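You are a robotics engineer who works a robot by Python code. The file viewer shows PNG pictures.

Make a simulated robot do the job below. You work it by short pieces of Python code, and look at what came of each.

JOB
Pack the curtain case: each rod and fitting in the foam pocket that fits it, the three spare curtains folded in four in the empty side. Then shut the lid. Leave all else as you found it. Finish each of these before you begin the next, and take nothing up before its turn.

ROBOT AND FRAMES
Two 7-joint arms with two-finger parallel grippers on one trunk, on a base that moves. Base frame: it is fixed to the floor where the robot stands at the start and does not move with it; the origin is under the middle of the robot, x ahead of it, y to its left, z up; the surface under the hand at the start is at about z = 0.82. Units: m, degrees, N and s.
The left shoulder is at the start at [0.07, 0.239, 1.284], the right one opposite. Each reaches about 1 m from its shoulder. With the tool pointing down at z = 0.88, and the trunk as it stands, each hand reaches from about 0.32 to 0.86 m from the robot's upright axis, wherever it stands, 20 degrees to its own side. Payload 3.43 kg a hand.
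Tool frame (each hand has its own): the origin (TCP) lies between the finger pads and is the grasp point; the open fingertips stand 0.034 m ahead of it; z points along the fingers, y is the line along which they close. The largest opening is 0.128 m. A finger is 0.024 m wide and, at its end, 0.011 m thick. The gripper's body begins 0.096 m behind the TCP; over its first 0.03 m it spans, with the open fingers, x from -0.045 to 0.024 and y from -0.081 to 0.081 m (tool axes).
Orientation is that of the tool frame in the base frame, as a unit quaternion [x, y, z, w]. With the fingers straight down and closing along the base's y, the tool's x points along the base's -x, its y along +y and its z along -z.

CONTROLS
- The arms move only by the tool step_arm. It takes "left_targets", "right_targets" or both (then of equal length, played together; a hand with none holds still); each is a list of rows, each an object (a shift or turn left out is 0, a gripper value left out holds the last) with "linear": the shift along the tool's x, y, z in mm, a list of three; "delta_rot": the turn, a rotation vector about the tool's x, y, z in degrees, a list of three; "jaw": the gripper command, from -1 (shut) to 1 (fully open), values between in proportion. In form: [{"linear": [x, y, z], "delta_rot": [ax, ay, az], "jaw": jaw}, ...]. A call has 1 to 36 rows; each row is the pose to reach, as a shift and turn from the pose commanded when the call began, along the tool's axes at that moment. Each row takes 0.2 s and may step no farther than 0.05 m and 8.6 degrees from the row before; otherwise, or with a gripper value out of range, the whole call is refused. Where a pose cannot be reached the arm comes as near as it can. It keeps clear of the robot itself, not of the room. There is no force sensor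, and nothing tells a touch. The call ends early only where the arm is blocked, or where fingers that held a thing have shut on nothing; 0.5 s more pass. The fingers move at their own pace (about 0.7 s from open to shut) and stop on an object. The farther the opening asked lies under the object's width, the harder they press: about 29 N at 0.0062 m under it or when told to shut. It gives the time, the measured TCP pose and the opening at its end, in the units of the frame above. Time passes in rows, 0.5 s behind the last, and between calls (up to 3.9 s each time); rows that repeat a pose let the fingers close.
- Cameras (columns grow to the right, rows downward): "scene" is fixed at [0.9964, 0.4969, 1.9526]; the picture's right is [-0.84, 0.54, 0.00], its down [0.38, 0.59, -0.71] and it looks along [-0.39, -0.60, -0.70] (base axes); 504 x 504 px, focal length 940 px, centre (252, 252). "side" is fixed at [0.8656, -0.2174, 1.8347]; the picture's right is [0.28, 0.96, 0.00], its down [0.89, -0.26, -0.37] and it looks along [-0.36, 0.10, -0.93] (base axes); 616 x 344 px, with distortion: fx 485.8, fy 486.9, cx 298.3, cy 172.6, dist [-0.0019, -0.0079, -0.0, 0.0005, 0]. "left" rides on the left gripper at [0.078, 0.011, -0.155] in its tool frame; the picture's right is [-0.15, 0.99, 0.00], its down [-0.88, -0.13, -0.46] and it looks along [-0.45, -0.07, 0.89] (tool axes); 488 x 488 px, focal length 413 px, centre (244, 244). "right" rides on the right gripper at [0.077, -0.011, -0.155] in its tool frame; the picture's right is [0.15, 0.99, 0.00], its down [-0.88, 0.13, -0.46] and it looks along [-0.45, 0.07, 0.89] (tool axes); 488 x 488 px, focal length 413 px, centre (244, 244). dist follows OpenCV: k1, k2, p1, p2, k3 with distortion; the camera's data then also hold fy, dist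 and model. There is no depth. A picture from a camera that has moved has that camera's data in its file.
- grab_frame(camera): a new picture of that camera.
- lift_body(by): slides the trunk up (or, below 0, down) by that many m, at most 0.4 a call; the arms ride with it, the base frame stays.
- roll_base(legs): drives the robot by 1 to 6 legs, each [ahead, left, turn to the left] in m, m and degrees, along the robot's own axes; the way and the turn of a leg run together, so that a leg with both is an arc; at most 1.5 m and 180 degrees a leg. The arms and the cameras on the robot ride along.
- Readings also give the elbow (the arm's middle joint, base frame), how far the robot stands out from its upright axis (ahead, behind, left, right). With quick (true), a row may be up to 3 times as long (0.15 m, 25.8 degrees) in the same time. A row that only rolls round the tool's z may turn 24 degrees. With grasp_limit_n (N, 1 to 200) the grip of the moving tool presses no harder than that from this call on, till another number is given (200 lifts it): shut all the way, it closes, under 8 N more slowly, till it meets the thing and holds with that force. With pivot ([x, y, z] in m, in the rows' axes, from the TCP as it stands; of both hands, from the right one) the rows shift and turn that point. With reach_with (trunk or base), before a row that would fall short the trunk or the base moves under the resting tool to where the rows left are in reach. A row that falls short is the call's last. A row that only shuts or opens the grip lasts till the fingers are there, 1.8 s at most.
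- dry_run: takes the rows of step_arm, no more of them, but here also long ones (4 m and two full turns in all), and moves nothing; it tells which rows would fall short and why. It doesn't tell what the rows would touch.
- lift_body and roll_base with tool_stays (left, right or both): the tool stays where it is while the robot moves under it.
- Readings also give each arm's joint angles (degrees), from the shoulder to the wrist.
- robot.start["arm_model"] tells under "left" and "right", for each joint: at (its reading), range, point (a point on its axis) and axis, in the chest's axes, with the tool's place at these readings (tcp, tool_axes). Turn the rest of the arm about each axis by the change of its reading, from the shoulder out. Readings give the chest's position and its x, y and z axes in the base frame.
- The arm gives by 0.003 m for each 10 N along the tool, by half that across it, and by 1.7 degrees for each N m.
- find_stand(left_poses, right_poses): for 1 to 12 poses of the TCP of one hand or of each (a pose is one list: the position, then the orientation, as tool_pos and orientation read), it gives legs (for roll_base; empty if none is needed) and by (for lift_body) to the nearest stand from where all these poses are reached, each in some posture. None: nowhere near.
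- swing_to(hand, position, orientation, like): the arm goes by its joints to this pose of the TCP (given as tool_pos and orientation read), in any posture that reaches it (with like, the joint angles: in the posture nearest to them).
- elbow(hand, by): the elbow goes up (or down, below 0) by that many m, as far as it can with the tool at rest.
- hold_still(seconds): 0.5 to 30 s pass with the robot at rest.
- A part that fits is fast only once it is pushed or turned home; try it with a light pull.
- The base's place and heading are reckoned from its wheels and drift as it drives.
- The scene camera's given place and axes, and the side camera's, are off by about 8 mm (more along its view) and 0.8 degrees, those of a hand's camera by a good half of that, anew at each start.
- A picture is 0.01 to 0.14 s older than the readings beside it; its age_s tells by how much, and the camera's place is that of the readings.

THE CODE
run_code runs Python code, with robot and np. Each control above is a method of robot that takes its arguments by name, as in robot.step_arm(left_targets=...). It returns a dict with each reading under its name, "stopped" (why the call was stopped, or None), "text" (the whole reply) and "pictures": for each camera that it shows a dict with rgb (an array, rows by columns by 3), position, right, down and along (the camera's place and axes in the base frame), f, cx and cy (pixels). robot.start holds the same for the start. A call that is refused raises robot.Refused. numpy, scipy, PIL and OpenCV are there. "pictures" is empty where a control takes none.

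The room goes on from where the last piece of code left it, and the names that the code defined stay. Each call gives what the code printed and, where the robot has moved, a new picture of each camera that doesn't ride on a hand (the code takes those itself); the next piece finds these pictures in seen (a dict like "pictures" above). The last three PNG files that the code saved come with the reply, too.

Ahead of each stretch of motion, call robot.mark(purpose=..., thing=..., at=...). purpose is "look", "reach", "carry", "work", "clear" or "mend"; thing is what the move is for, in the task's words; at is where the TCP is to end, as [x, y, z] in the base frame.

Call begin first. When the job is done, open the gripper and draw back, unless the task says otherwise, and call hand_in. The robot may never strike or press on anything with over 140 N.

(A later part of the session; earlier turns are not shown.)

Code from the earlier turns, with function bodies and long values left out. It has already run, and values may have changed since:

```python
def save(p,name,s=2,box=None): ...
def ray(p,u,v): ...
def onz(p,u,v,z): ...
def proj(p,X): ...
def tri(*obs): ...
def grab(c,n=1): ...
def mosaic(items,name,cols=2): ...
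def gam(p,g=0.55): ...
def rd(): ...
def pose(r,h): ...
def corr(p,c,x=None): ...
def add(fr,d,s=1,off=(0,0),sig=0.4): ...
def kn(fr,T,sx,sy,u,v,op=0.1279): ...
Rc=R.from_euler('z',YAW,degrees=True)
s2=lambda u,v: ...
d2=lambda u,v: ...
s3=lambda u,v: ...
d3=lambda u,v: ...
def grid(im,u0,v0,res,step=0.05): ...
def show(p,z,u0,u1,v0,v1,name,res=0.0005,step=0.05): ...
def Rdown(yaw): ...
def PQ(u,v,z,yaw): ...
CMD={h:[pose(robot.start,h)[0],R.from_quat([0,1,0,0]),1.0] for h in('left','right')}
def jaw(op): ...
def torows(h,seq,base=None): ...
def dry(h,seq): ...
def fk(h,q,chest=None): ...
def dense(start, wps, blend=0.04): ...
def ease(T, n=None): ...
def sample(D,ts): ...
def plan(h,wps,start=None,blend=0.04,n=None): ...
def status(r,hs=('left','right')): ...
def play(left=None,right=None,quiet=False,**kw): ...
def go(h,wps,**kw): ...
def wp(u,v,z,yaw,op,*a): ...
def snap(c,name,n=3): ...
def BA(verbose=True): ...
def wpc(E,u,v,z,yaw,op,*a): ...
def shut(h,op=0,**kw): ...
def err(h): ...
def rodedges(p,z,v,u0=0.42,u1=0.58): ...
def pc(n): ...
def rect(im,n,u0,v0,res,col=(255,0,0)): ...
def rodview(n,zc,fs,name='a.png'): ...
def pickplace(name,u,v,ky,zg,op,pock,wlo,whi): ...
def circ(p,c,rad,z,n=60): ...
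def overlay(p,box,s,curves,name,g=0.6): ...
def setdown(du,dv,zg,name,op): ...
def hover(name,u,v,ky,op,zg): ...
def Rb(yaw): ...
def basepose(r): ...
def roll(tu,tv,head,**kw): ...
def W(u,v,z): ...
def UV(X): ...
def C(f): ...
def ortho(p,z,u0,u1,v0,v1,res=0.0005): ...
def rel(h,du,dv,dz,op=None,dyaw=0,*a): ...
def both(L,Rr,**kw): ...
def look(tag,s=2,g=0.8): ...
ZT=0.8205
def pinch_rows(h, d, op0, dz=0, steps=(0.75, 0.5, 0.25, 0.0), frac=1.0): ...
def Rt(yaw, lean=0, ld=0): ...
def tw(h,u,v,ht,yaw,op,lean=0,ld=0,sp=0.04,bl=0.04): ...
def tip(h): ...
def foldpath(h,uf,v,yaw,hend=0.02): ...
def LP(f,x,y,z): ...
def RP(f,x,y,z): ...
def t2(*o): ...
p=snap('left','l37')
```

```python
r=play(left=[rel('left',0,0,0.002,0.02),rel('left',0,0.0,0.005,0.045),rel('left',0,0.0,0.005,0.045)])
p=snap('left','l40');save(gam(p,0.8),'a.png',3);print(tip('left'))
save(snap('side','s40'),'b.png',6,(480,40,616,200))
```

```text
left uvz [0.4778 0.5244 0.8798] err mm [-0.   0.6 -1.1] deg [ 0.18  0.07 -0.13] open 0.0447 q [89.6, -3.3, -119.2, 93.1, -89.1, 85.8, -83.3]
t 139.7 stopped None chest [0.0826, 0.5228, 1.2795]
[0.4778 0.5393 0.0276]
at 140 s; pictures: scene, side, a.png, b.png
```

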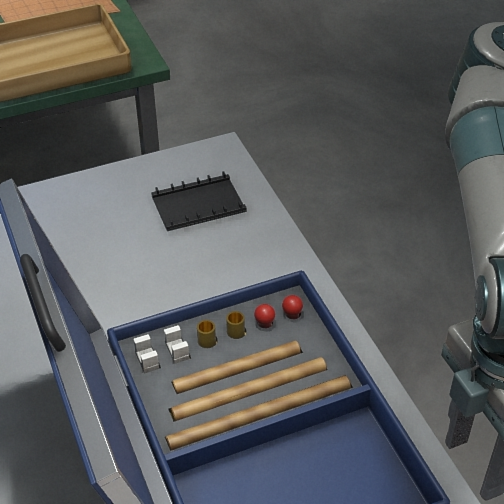

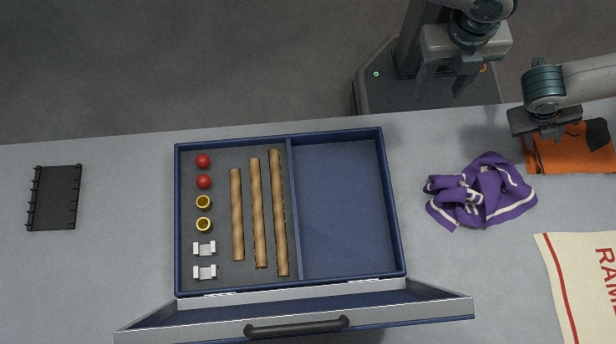

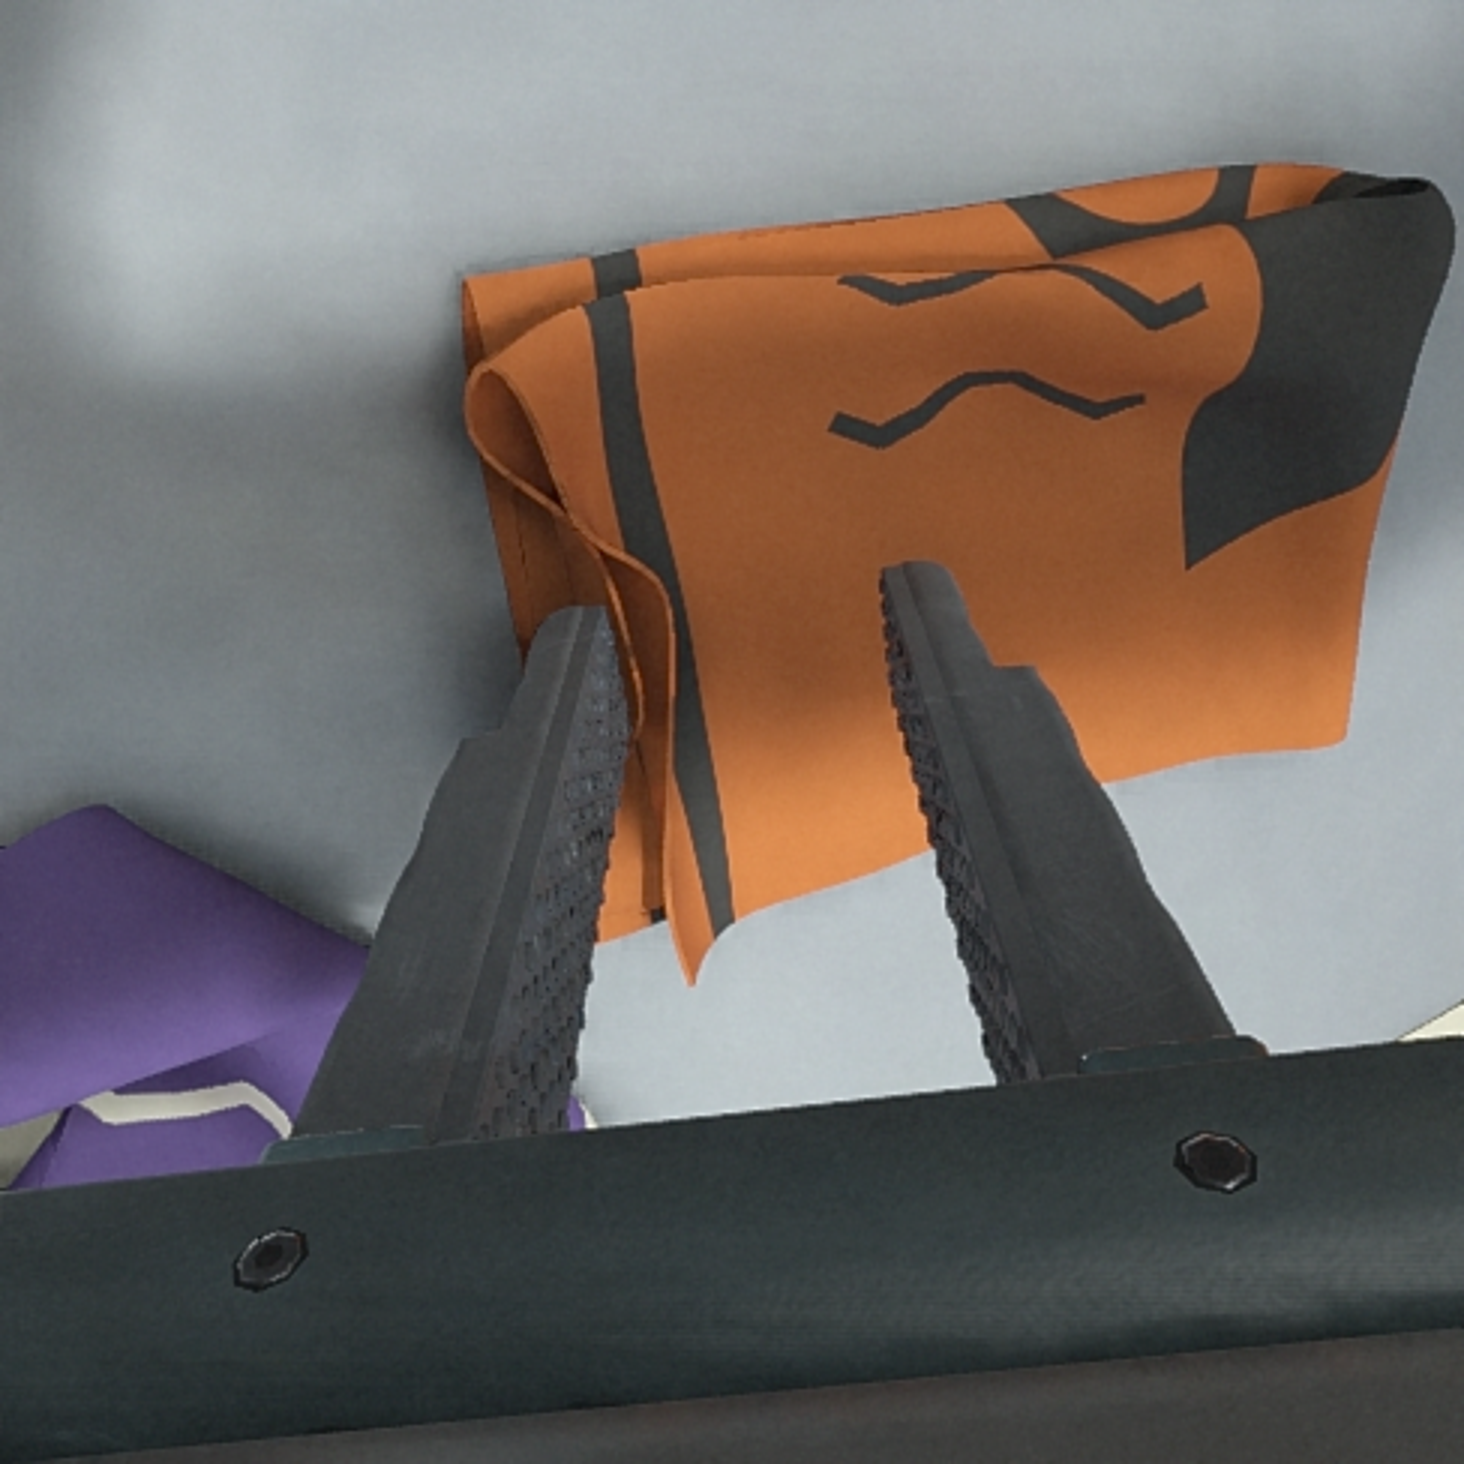

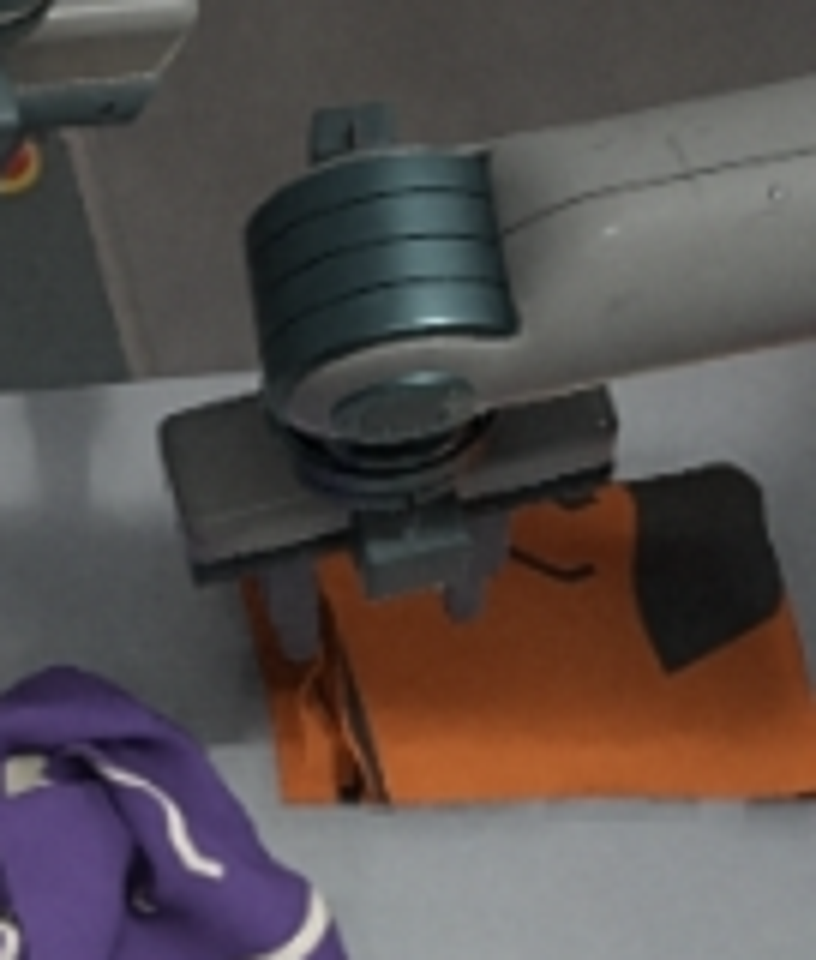

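```python
r=go('left',[tw('left',0.48,0.522,0.024,0,0.042,8,-90,0.015,0.01),tw('left',0.482,0.514,0.013,0,0.038,0,0,0.012,0.008),tw('left',0.482,0.491,0.008,0,0.036,0,0,0.012)])
p=snap('left','l41');save(gam(p,0.8),'c.png',2)
robot.mark(purpose='reach',thing='folded orange curtain',at=list(map(float,W(0.48,0.52,0.856))))
L=[tw('left',0.482,0.491,0.05,0,0.036,0,0,0.03,0.03),tw('left',0.50,0.60,0.13,20,0.045,0,0,0.045),tw('left',0.62,0.875,0.16,90,0.048,0,0,0.045)]
Rr=[tw('right',0.465,0.30,0.22,0,0.06,0,0,0.012),tw('right',0.48,0.52,0.13,0,0.06,0,0,0.04),tw('right',0.48,0.52,0.07,0,0.06,0,0,0.025)]
DL,DR=dense(CMD['left'],L),dense(CMD['right'],Rr);n=int(np.ceil(max(DL[3][-1],DR[3][-1])+1))
sl,sr=sample(DL,ease(DL[3][-1],n)),sample(DR,ease(DR[3][-1],n));print([round(float(np.linalg.norm((a[0]-b[0])[:2])),3) for a,b in zip(sl,sr)])
```

```text
left uvz [0.4822 0.4911 0.8618] err mm [ 0.5  1.4 -1.4] deg [ 0.25  0.21 -0.24] open 0.0356 q [85.6, 7.7, -113.4, 100.8, -99.3, 67.6, -83.7]
t 141.7 stopped None chest [0.0827, 0.5233, 1.2795]
[0.247, 0.242, 0.263, 0.286, 0.311, 0.331, 0.331, 0.326, 0.322, 0.318, 0.314, 0.313, 0.334, 0.366, 0.382]
at 142 s; pictures: scene, side, c.png
```

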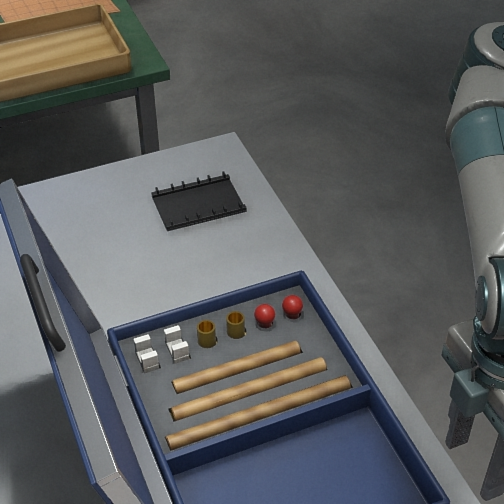

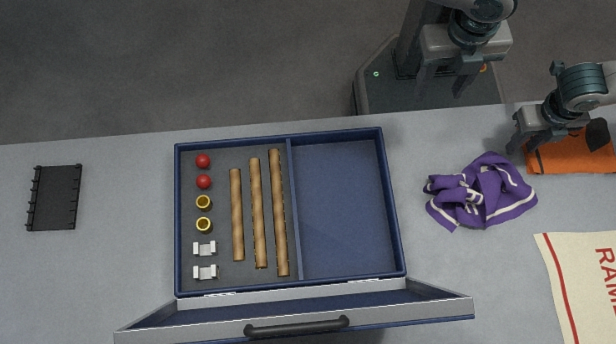

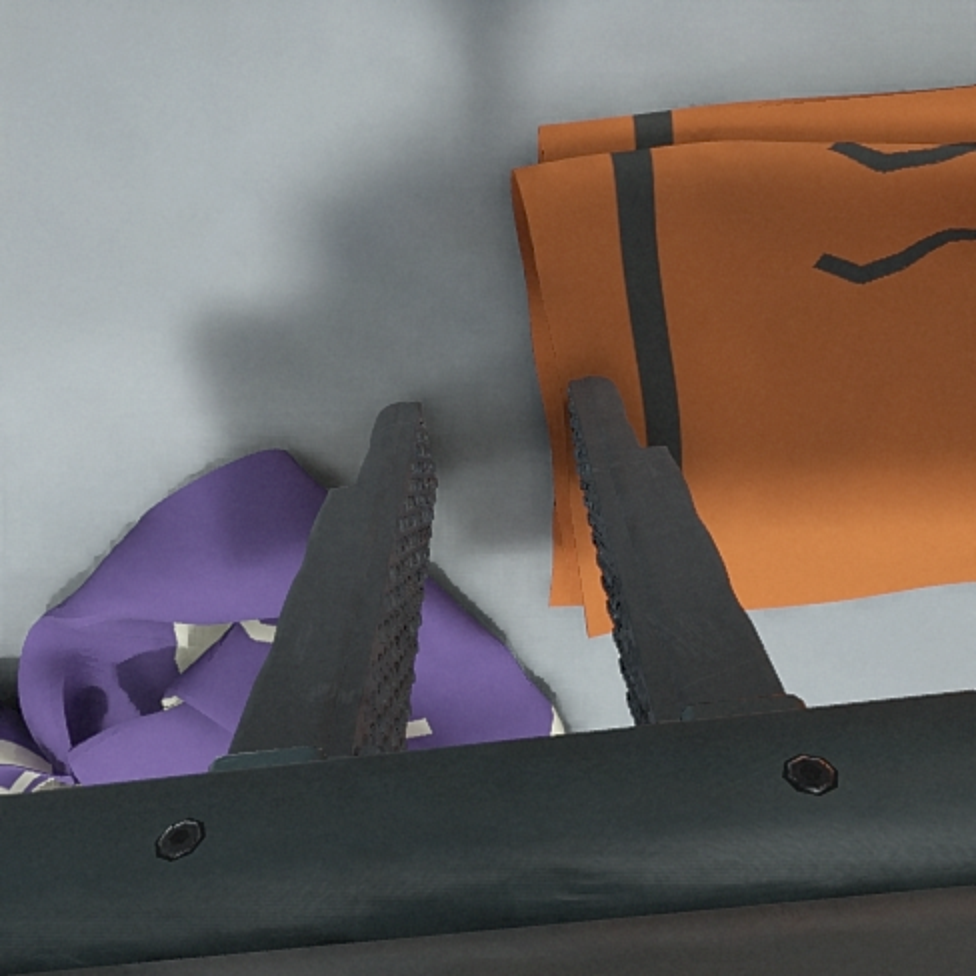

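```python
L=[tw('left',0.482,0.491,0.05,0,0.036,0,0,0.03,0.03),tw('left',0.50,0.60,0.15,0,0.045,0,0,0.045),tw('left',0.52,0.84,0.22,0,0.048,0,0,0.04)]
Rr=[tw('right',0.465,0.30,0.22,0,0.06,0,0,0.012),tw('right',0.482,0.522,0.13,0,0.06,0,0,0.04),tw('right',0.482,0.522,0.06,0,0.06,0,0,0.025)]
r=both(L,Rr)
a,b=look('42');print(tip('right'))
show(C('r42'),ZT+0.005,0.39,0.6,0.44,0.74,'c.png',0.00025,0.02)
p=C('scene26');print('floor',UV(onz(C('scene0'),1105/3,1225/3,0.828)))
print(UV(tri((C('scene0'),90+1390/5,250+785/5),(C('side0'),880/3,437/3))[0]),UV(tri((C('left0'),1110/5,1290/5),(C('r36'),(1262-976)/2,645/2))[0]))
```

```text
left uvz [0.5202 0.8391 1.0756] err mm [0.4 0.4 0.4] deg [ 0.    0.   -0.13] open 0.0465 q [109.0, 55.1, -109.4, 116.6, -82.2, 82.0, -120.3]
right uvz [0.4819 0.5224 0.9155] err mm [0.2 1.9 0.9] deg [-0.03 -0.34  0.33] open 0.0588 q [87.9, 17.3, -107.7, 110.4, -99.0, 73.6, -86.2]
t 146.3 stopped None chest [0.0836, 0.5265, 1.278]
[0.4821 0.5225 0.06  ]
floor [ 0.4298 -0.0252  0.828 ]
[ 0.4326 -0.0214  0.8383] [0.7068 0.1609 0.8739]
at 146 s; pictures: scene, side, a.png, c.png
```

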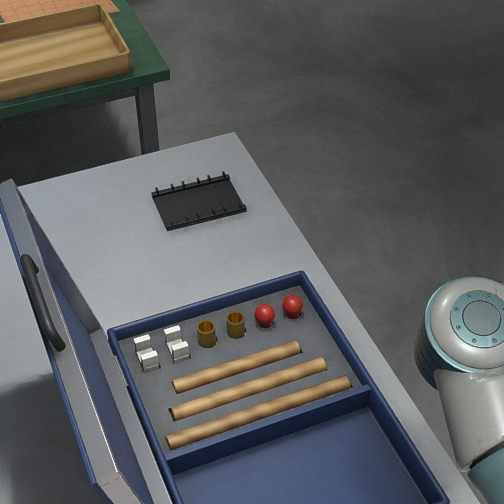

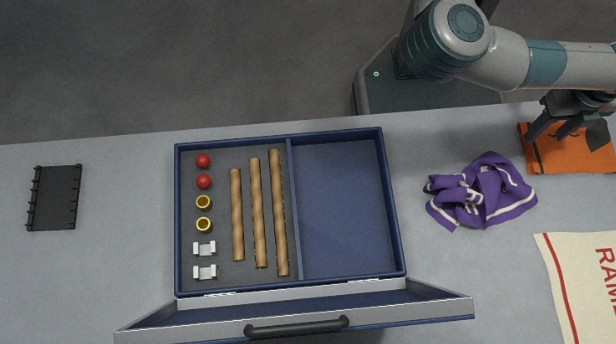

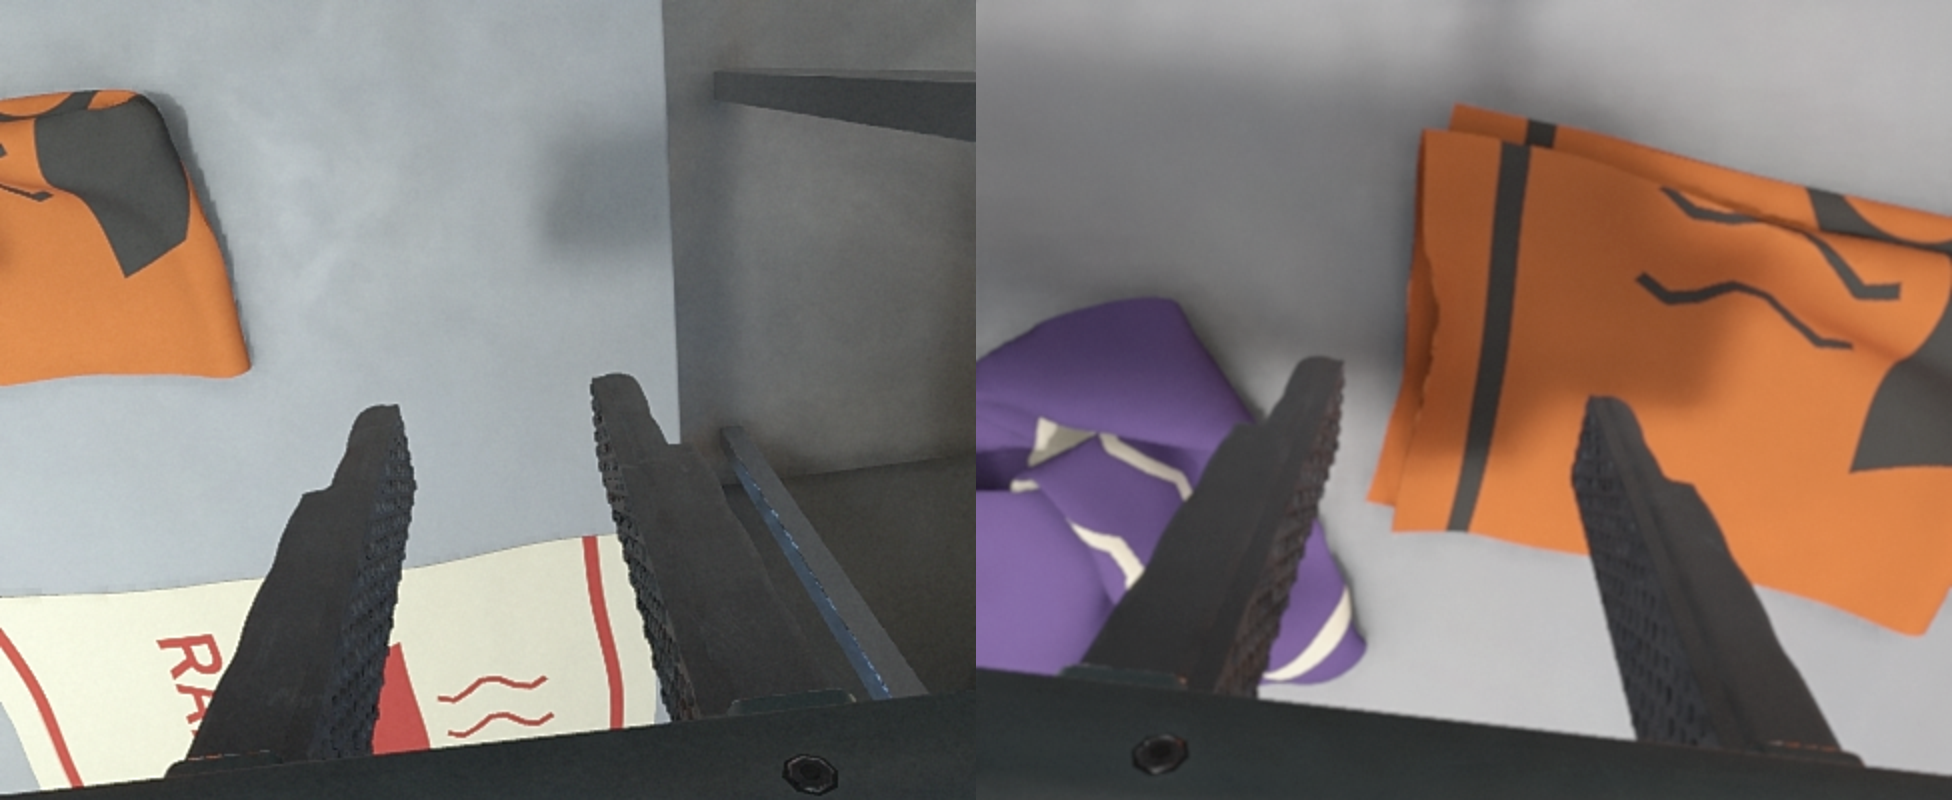

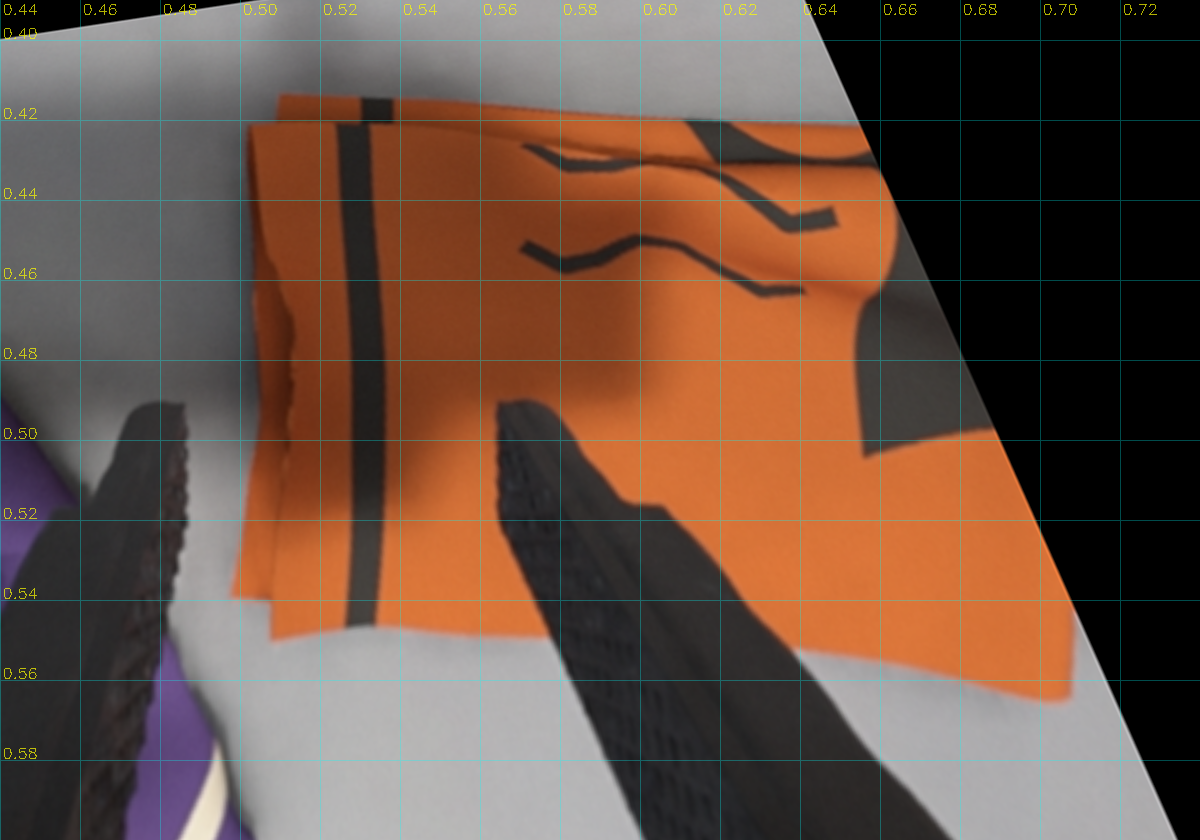

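```python
def pinch_rows(h,d,op0,dz=0,steps=(0.8,0.6,0.4,0.2,0.0),frac=1.0):
    # the hand leads the fingers a little, so that the inner finger stays put
    out=[];ss=(1.0,)+tuple(steps)
    for i,s in enumerate(ss):
        sh=frac*op0*min(1-s+0.12,0.85)/2
        out.append((CMD[h][0]+Rc.apply([d[0]*sh,d[1]*sh,dz]),CMD[h][1],jaw(op0*s)))
    return out+[out[-1]]
r=go('right',[tw('right',0.481,0.5235,0.012,0,0.052,0,0,0.02,0.005),tw('right',0.481,0.5235,-0.002,0,0.052,0,0,0.008)])
r=play(right=pinch_rows('right',(0,1),0.052))
p=snap('right','r43');save(gam(p,0.8),'c.png',2);print(tip('right'))
robot.mark(purpose='carry',thing='folded orange curtain',at=list(map(float,W(0.63,0.07,0.885))))
if r['right_opening']>0.006:
    r=go('right',[tw('right',0.481,0.555,0.05,0,0,0,0,0.02),tw('right',0.481,0.585,0.15,0,0,0,0,0.025),tw('right',0.481,0.57,0.235,-5,0,0,0,0.025)])
a,b=look('44')
save(C('s44'),'b.png',4,(416,0,616,200))
```

```text
right uvz [0.481  0.5239 0.8572] err mm [0.3 1.8 4.6] deg [ 0.08 -0.35  0.33] open 0.0525 q [82.6, 16.2, -110.4, 106.7, -104.5, 70.7, -86.7]
t 147.9 stopped None chest [0.0826, 0.5265, 1.2783]
right uvz [0.4815 0.5463 0.8574] err mm [0.9 2.  4.8] deg [ 0.08 -0.35  0.33] open 0.0047 q [82.2, 13.4, -109.7, 104.7, -104.0, 71.2, -86.0]
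t 154.1 stopped None chest [0.0827, 0.5267, 1.2781]
[0.4817 0.5464 0.0019]
at 154 s; pictures: scene, side, c.png, a.png, b.png
```

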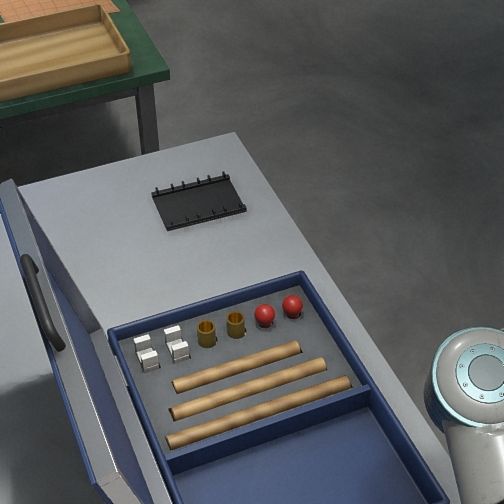

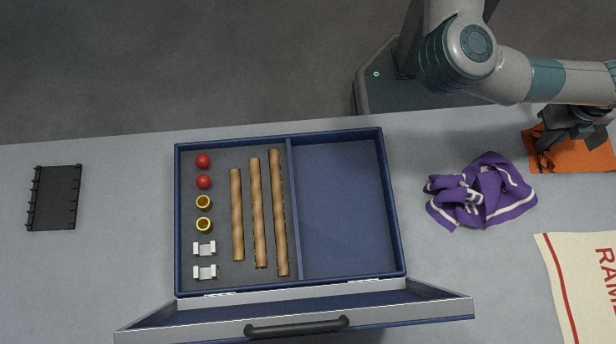

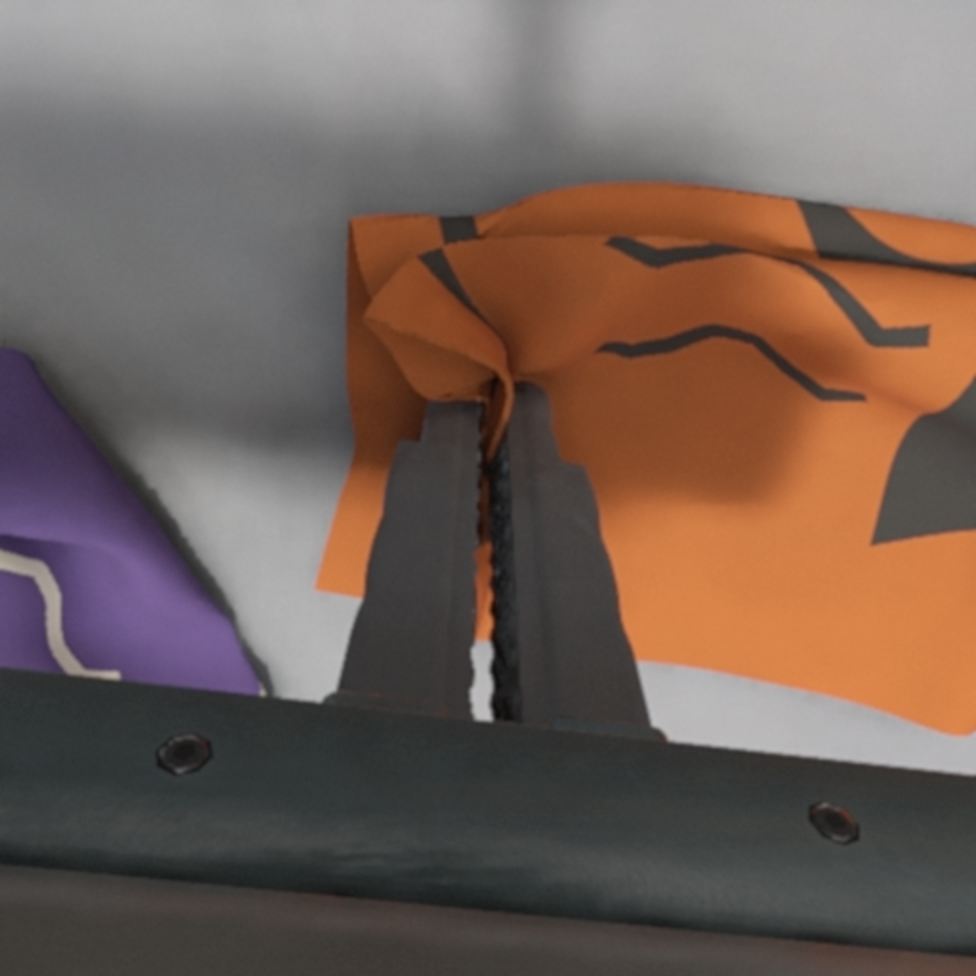

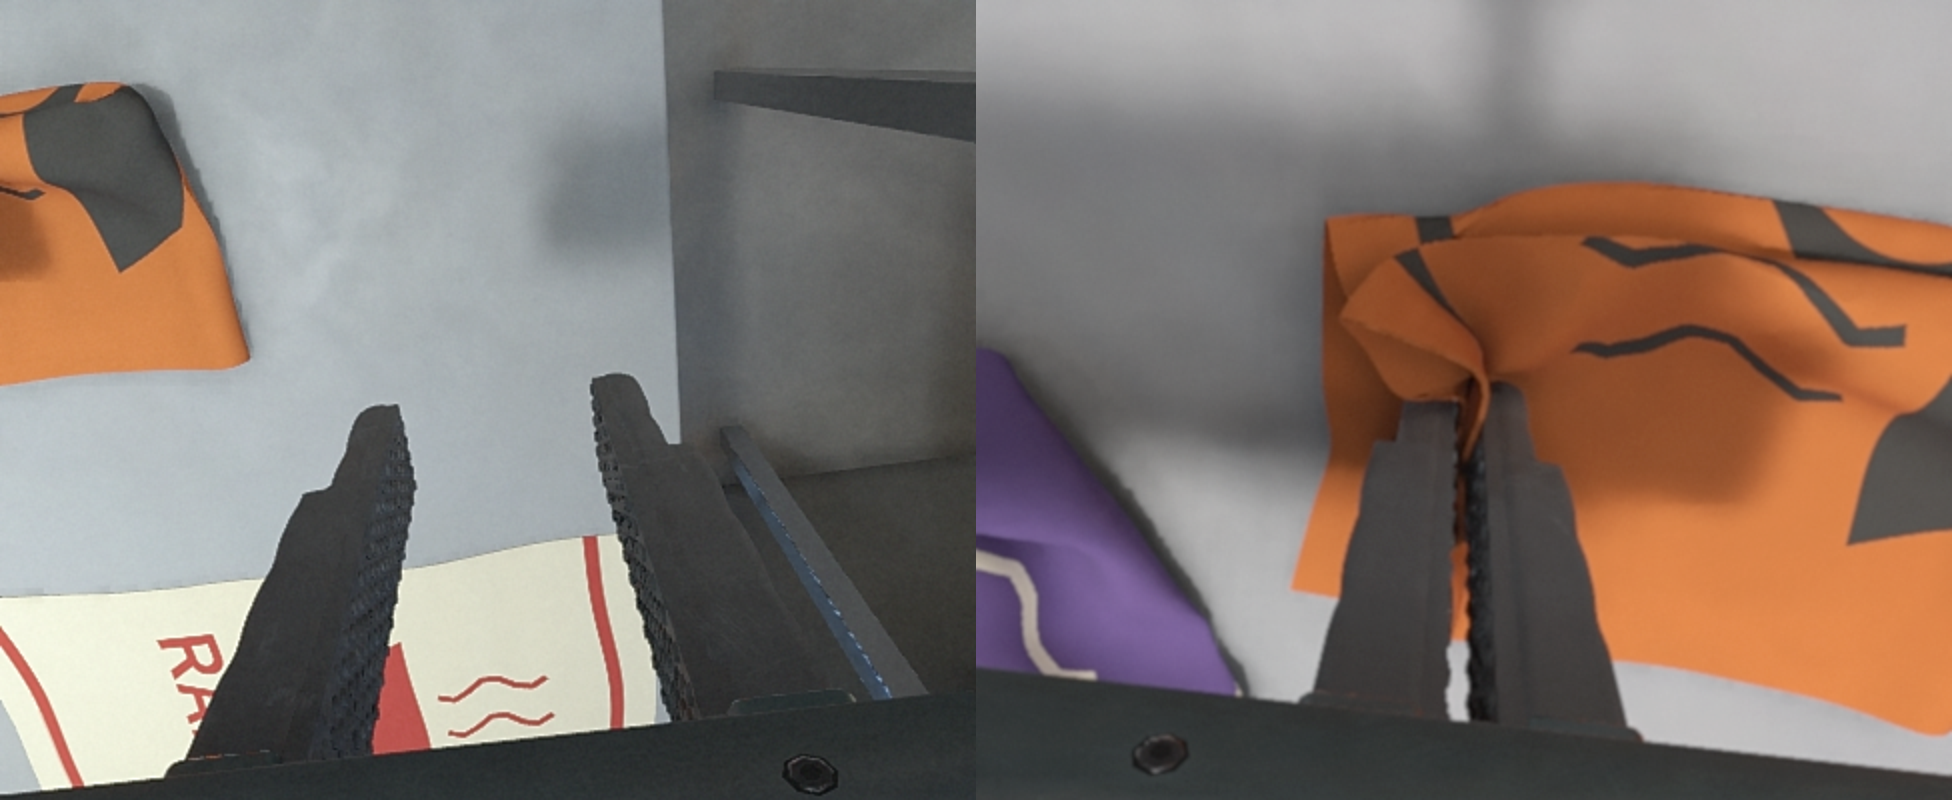

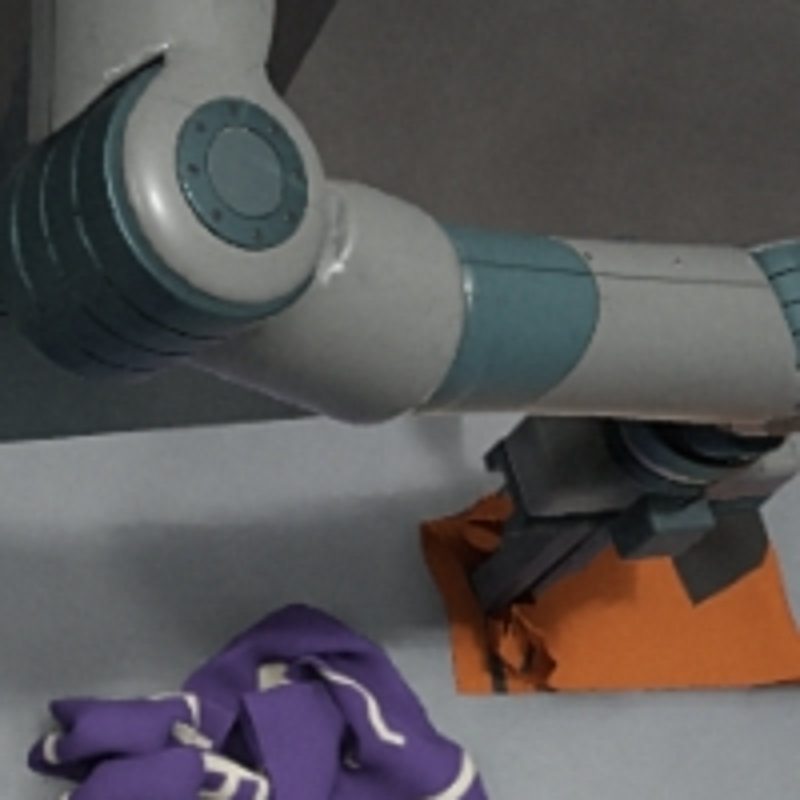

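```python
robot.mark(purpose='mend',thing='folded orange curtain',at=list(map(float,W(0.481,0.50,0.865))))
r=go('right',[tw('right',0.481,0.546,0.005,0,0.0,0,0,0.01,0.002),tw('right',0.481,0.531,0.010,0,0.04,0,0,0.01)])
p=snap('right','r45');save(gam(p,0.8),'c.png',3);print(tip('right'))
save(snap('side','s45'),'b.png',6,(480,40,616,200))
```

```text
right uvz [0.4809 0.532  0.8661] err mm [0.3 2.4 1.5] deg [-0.24 -0.09  0.33] open 0.0395 q [83.2, 15.2, -109.6, 106.6, -103.3, 71.8, -86.3]
t 155.5 stopped None chest [0.0836, 0.5267, 1.278]
[0.481  0.5319 0.0106]
at 155 s; pictures: scene, side, c.png, b.png
```

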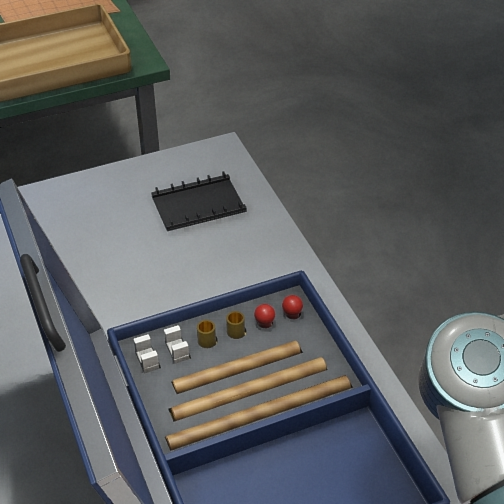

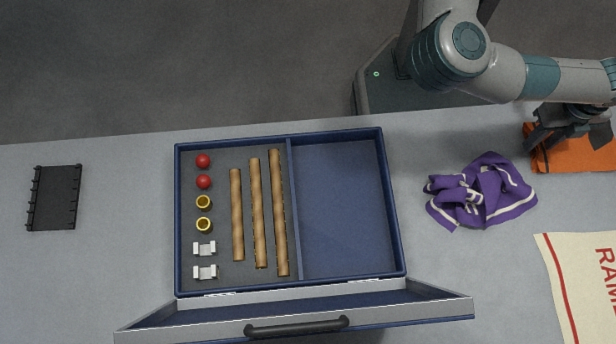

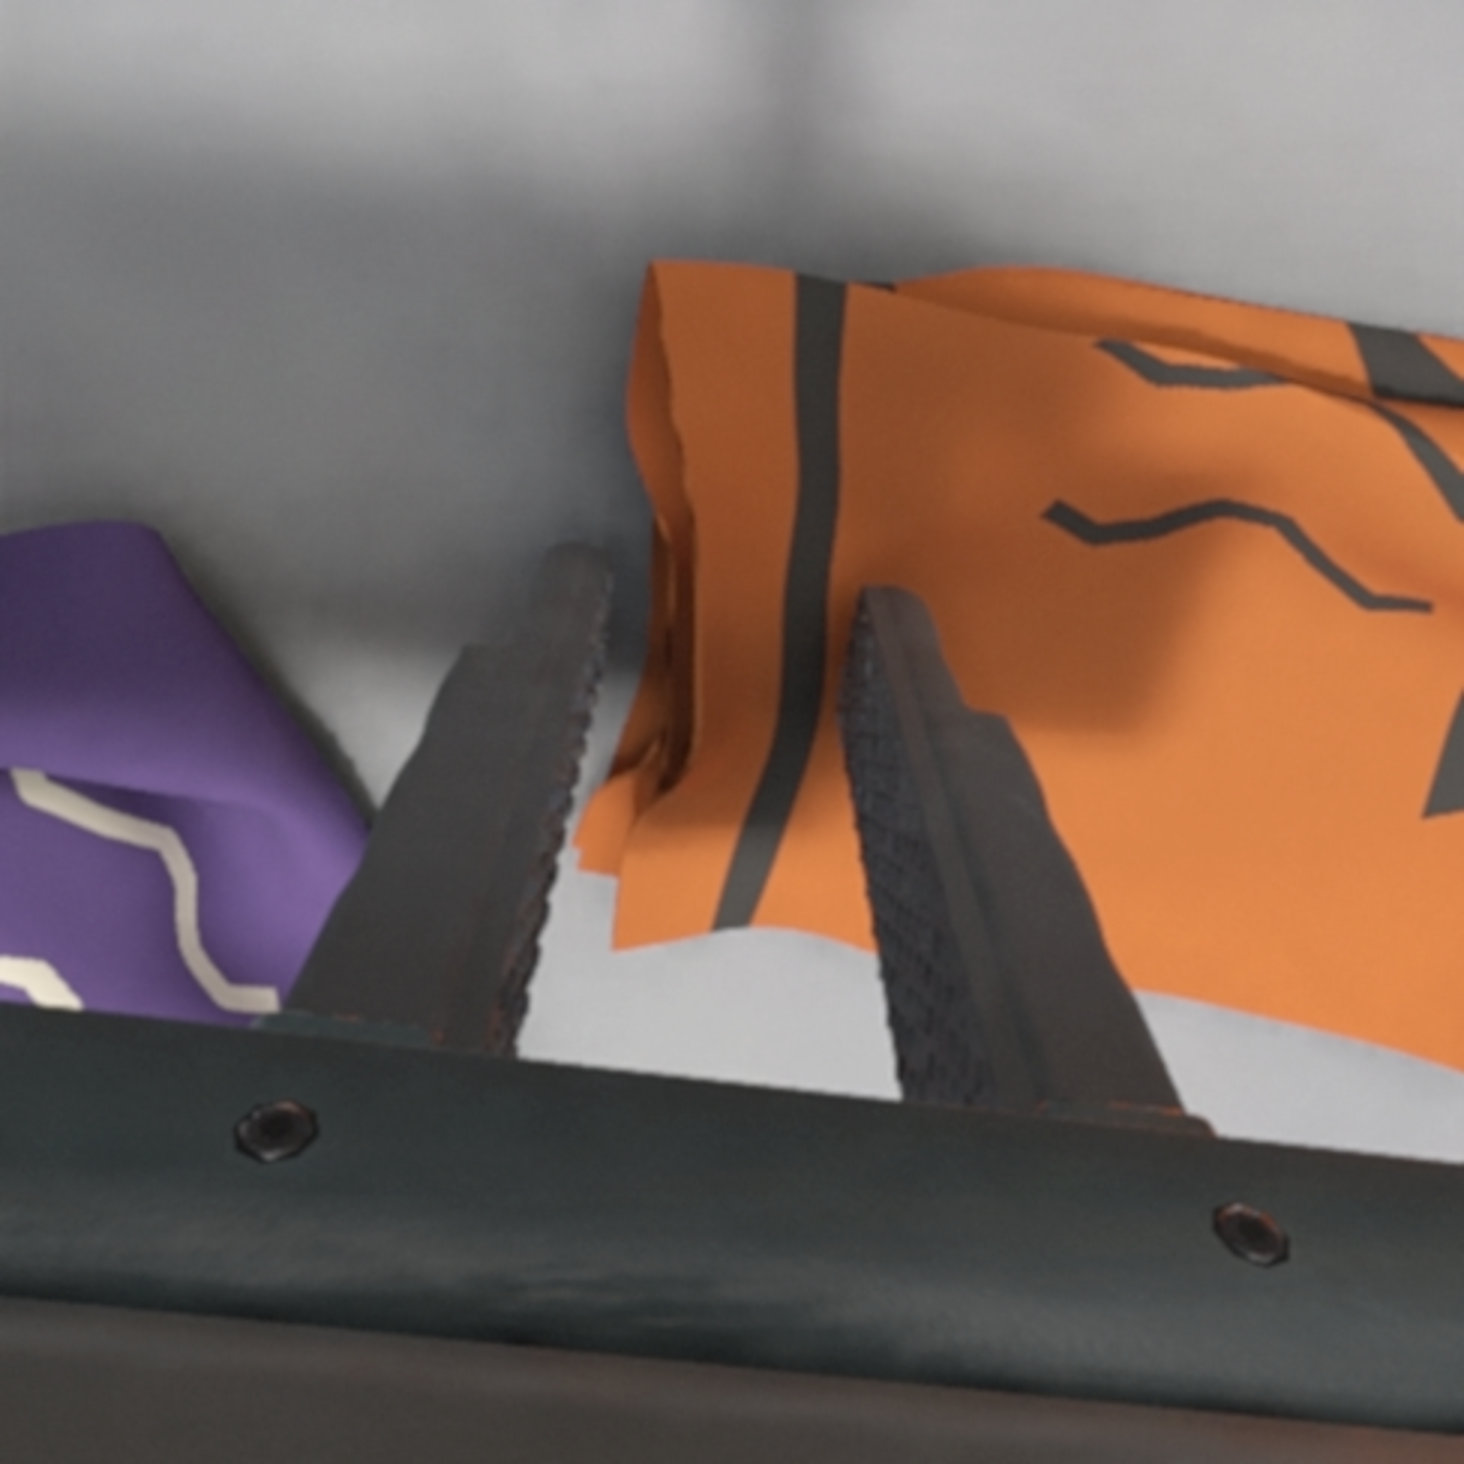

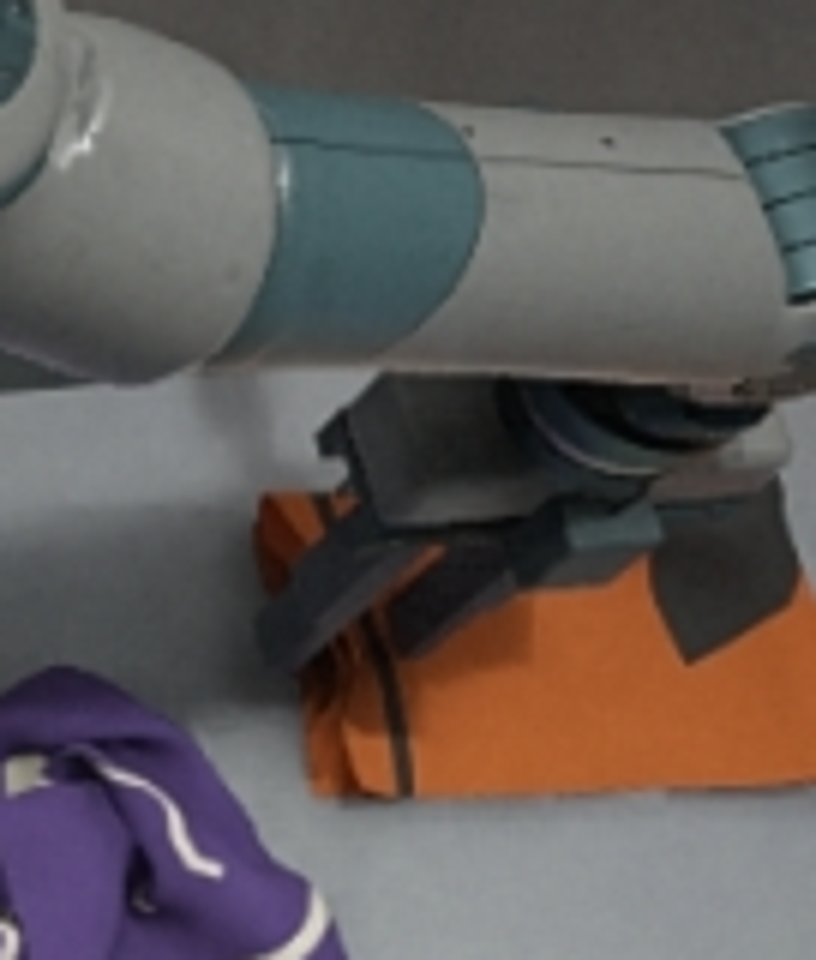

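```python
robot.mark(purpose='reach',thing='folded orange curtain',at=list(map(float,W(0.49,0.705,0.856))))
Rr=[tw('right',0.481,0.533,0.045,0,0.04,0,0,0.025,0.02),tw('right',0.484,0.60,0.075,0,0.048,0,0,0.035),tw('right',0.488,0.702,0.07,0,0.052,0,0,0.035,0.02),tw('right',0.488,0.702,0.05,0,0.052,0,0,0.02)]
L=[tw('left',0.52,0.95,0.22,0,0.048,0,0,0.03)]
r=both(L,Rr)
a,b=look('46');print(tip('right'))
show(C('r46'),ZT+0.01,0.39,0.6,0.55,0.8,'c.png',0.00025,0.02)
```

```text
left uvz [0.5206 0.9488 1.0765] err mm [ 0.7 -0.   1.3] deg [ 0.    0.   -0.13] open 0.0465 q [110.4, 66.3, -110.3, 111.6, -83.3, 85.5, -135.9]
right uvz [0.4875 0.7024 0.9062] err mm [-0.2  1.8  1.6] deg [-0.22  0.13  0.21] open 0.0528 q [84.4, -6.2, -104.3, 86.6, -95.1, 76.1, -86.8]
t 158.7 stopped None chest [0.0836, 0.528, 1.2779]
[0.4874 0.7022 0.0507]
at 159 s; pictures: scene, side, a.png, c.png
```

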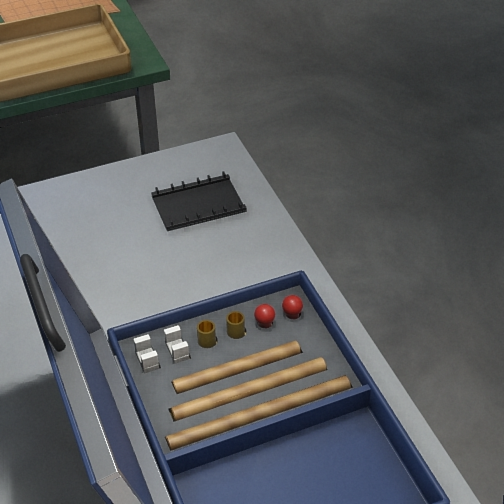

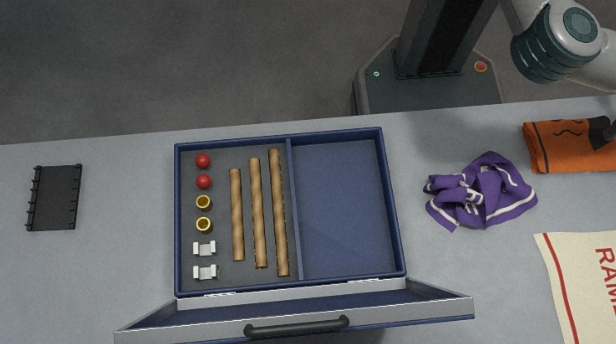

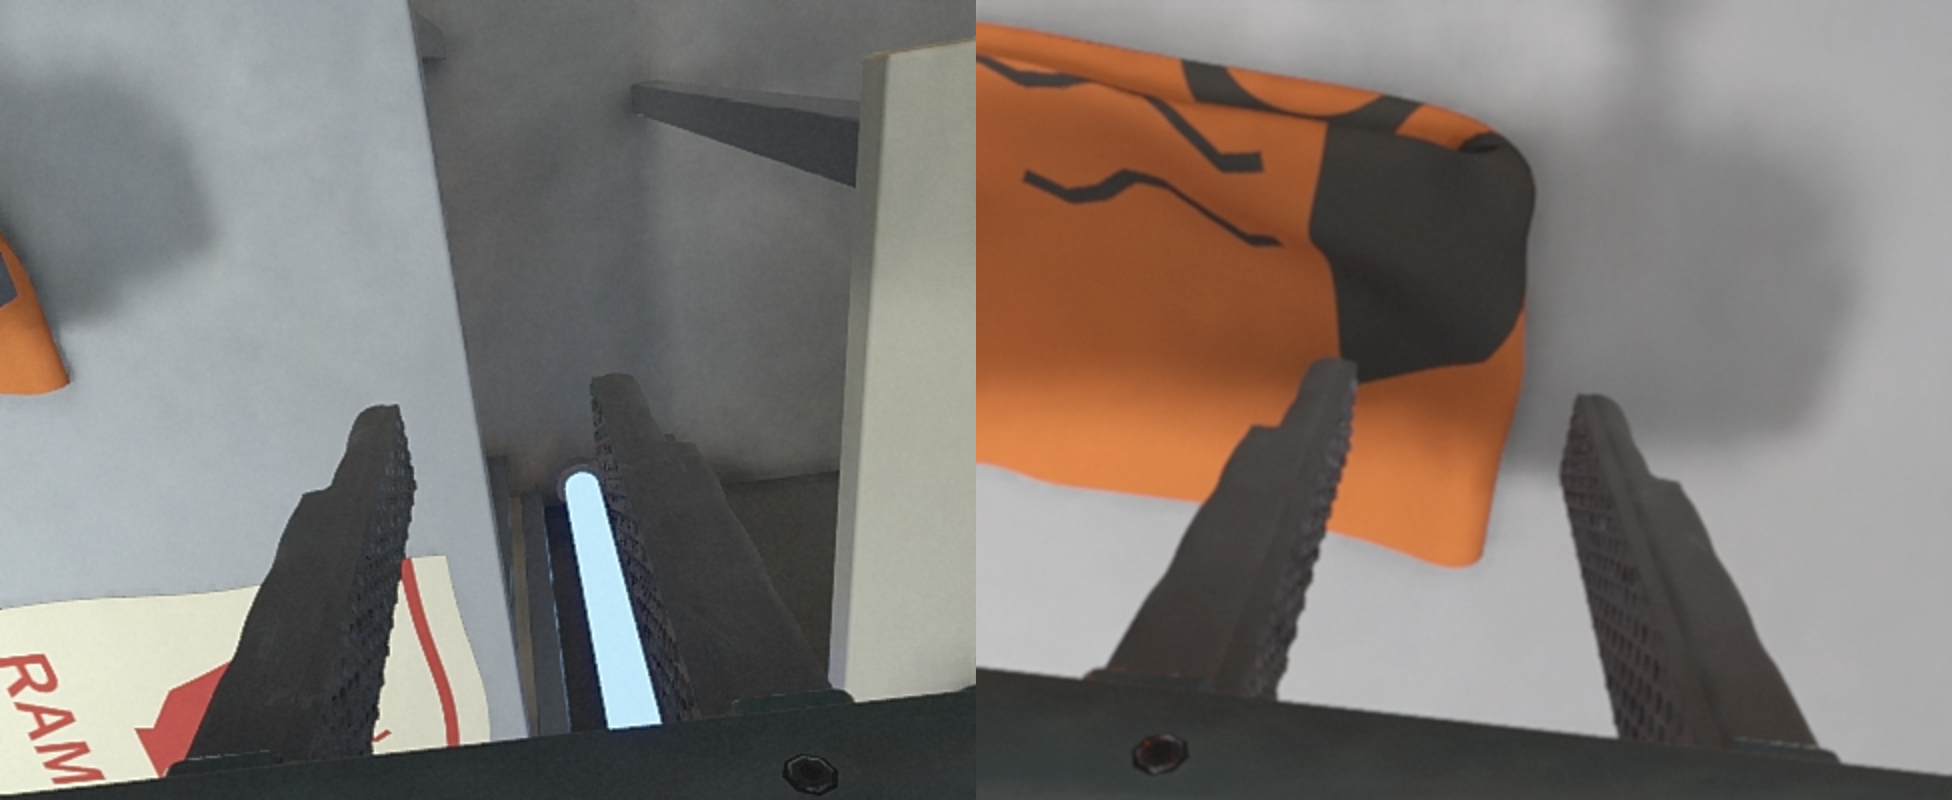

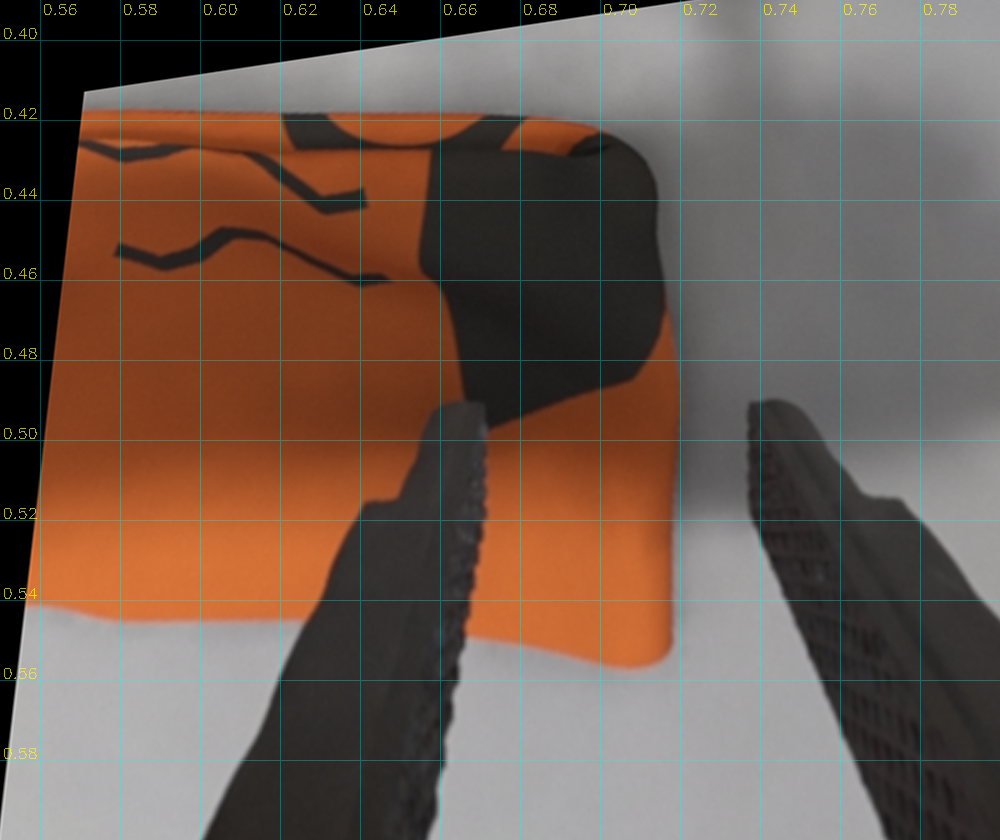

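```python
r=go('right',[tw('right',0.488,0.7045,0.022,0,0.044,3,90,0.018,0.005),tw('right',0.488,0.7045,0.0,0,0.044,3,90,0.009)])
r=play(right=pinch_rows('right',(0,-1),0.044,dz=-0.0005))
p=snap('right','r47');save(gam(p,0.7),'c.png',3);print(tip('right'))
```

```text
right uvz [0.4874 0.7065 0.8563] err mm [-0.4  1.7  1.7] deg [-0.22 -0.01  0.22] open 0.0439 q [80.6, -9.4, -108.0, 80.7, -97.1, 75.5, -88.3]
t 160.3 stopped None chest [0.0835, 0.5282, 1.278]
right uvz [0.4871 0.688  0.8574] err mm [-0.7  2.   3.3] deg [ 0.09 -0.38  0.45] open 0.0096 q [81.1, -6.7, -108.2, 84.2, -97.9, 74.9, -87.5]
t 162.5 stopped None chest [0.0831, 0.5282, 1.278]
[0.4873 0.6863 0.0019]
at 163 s; pictures: scene, side, c.png
```

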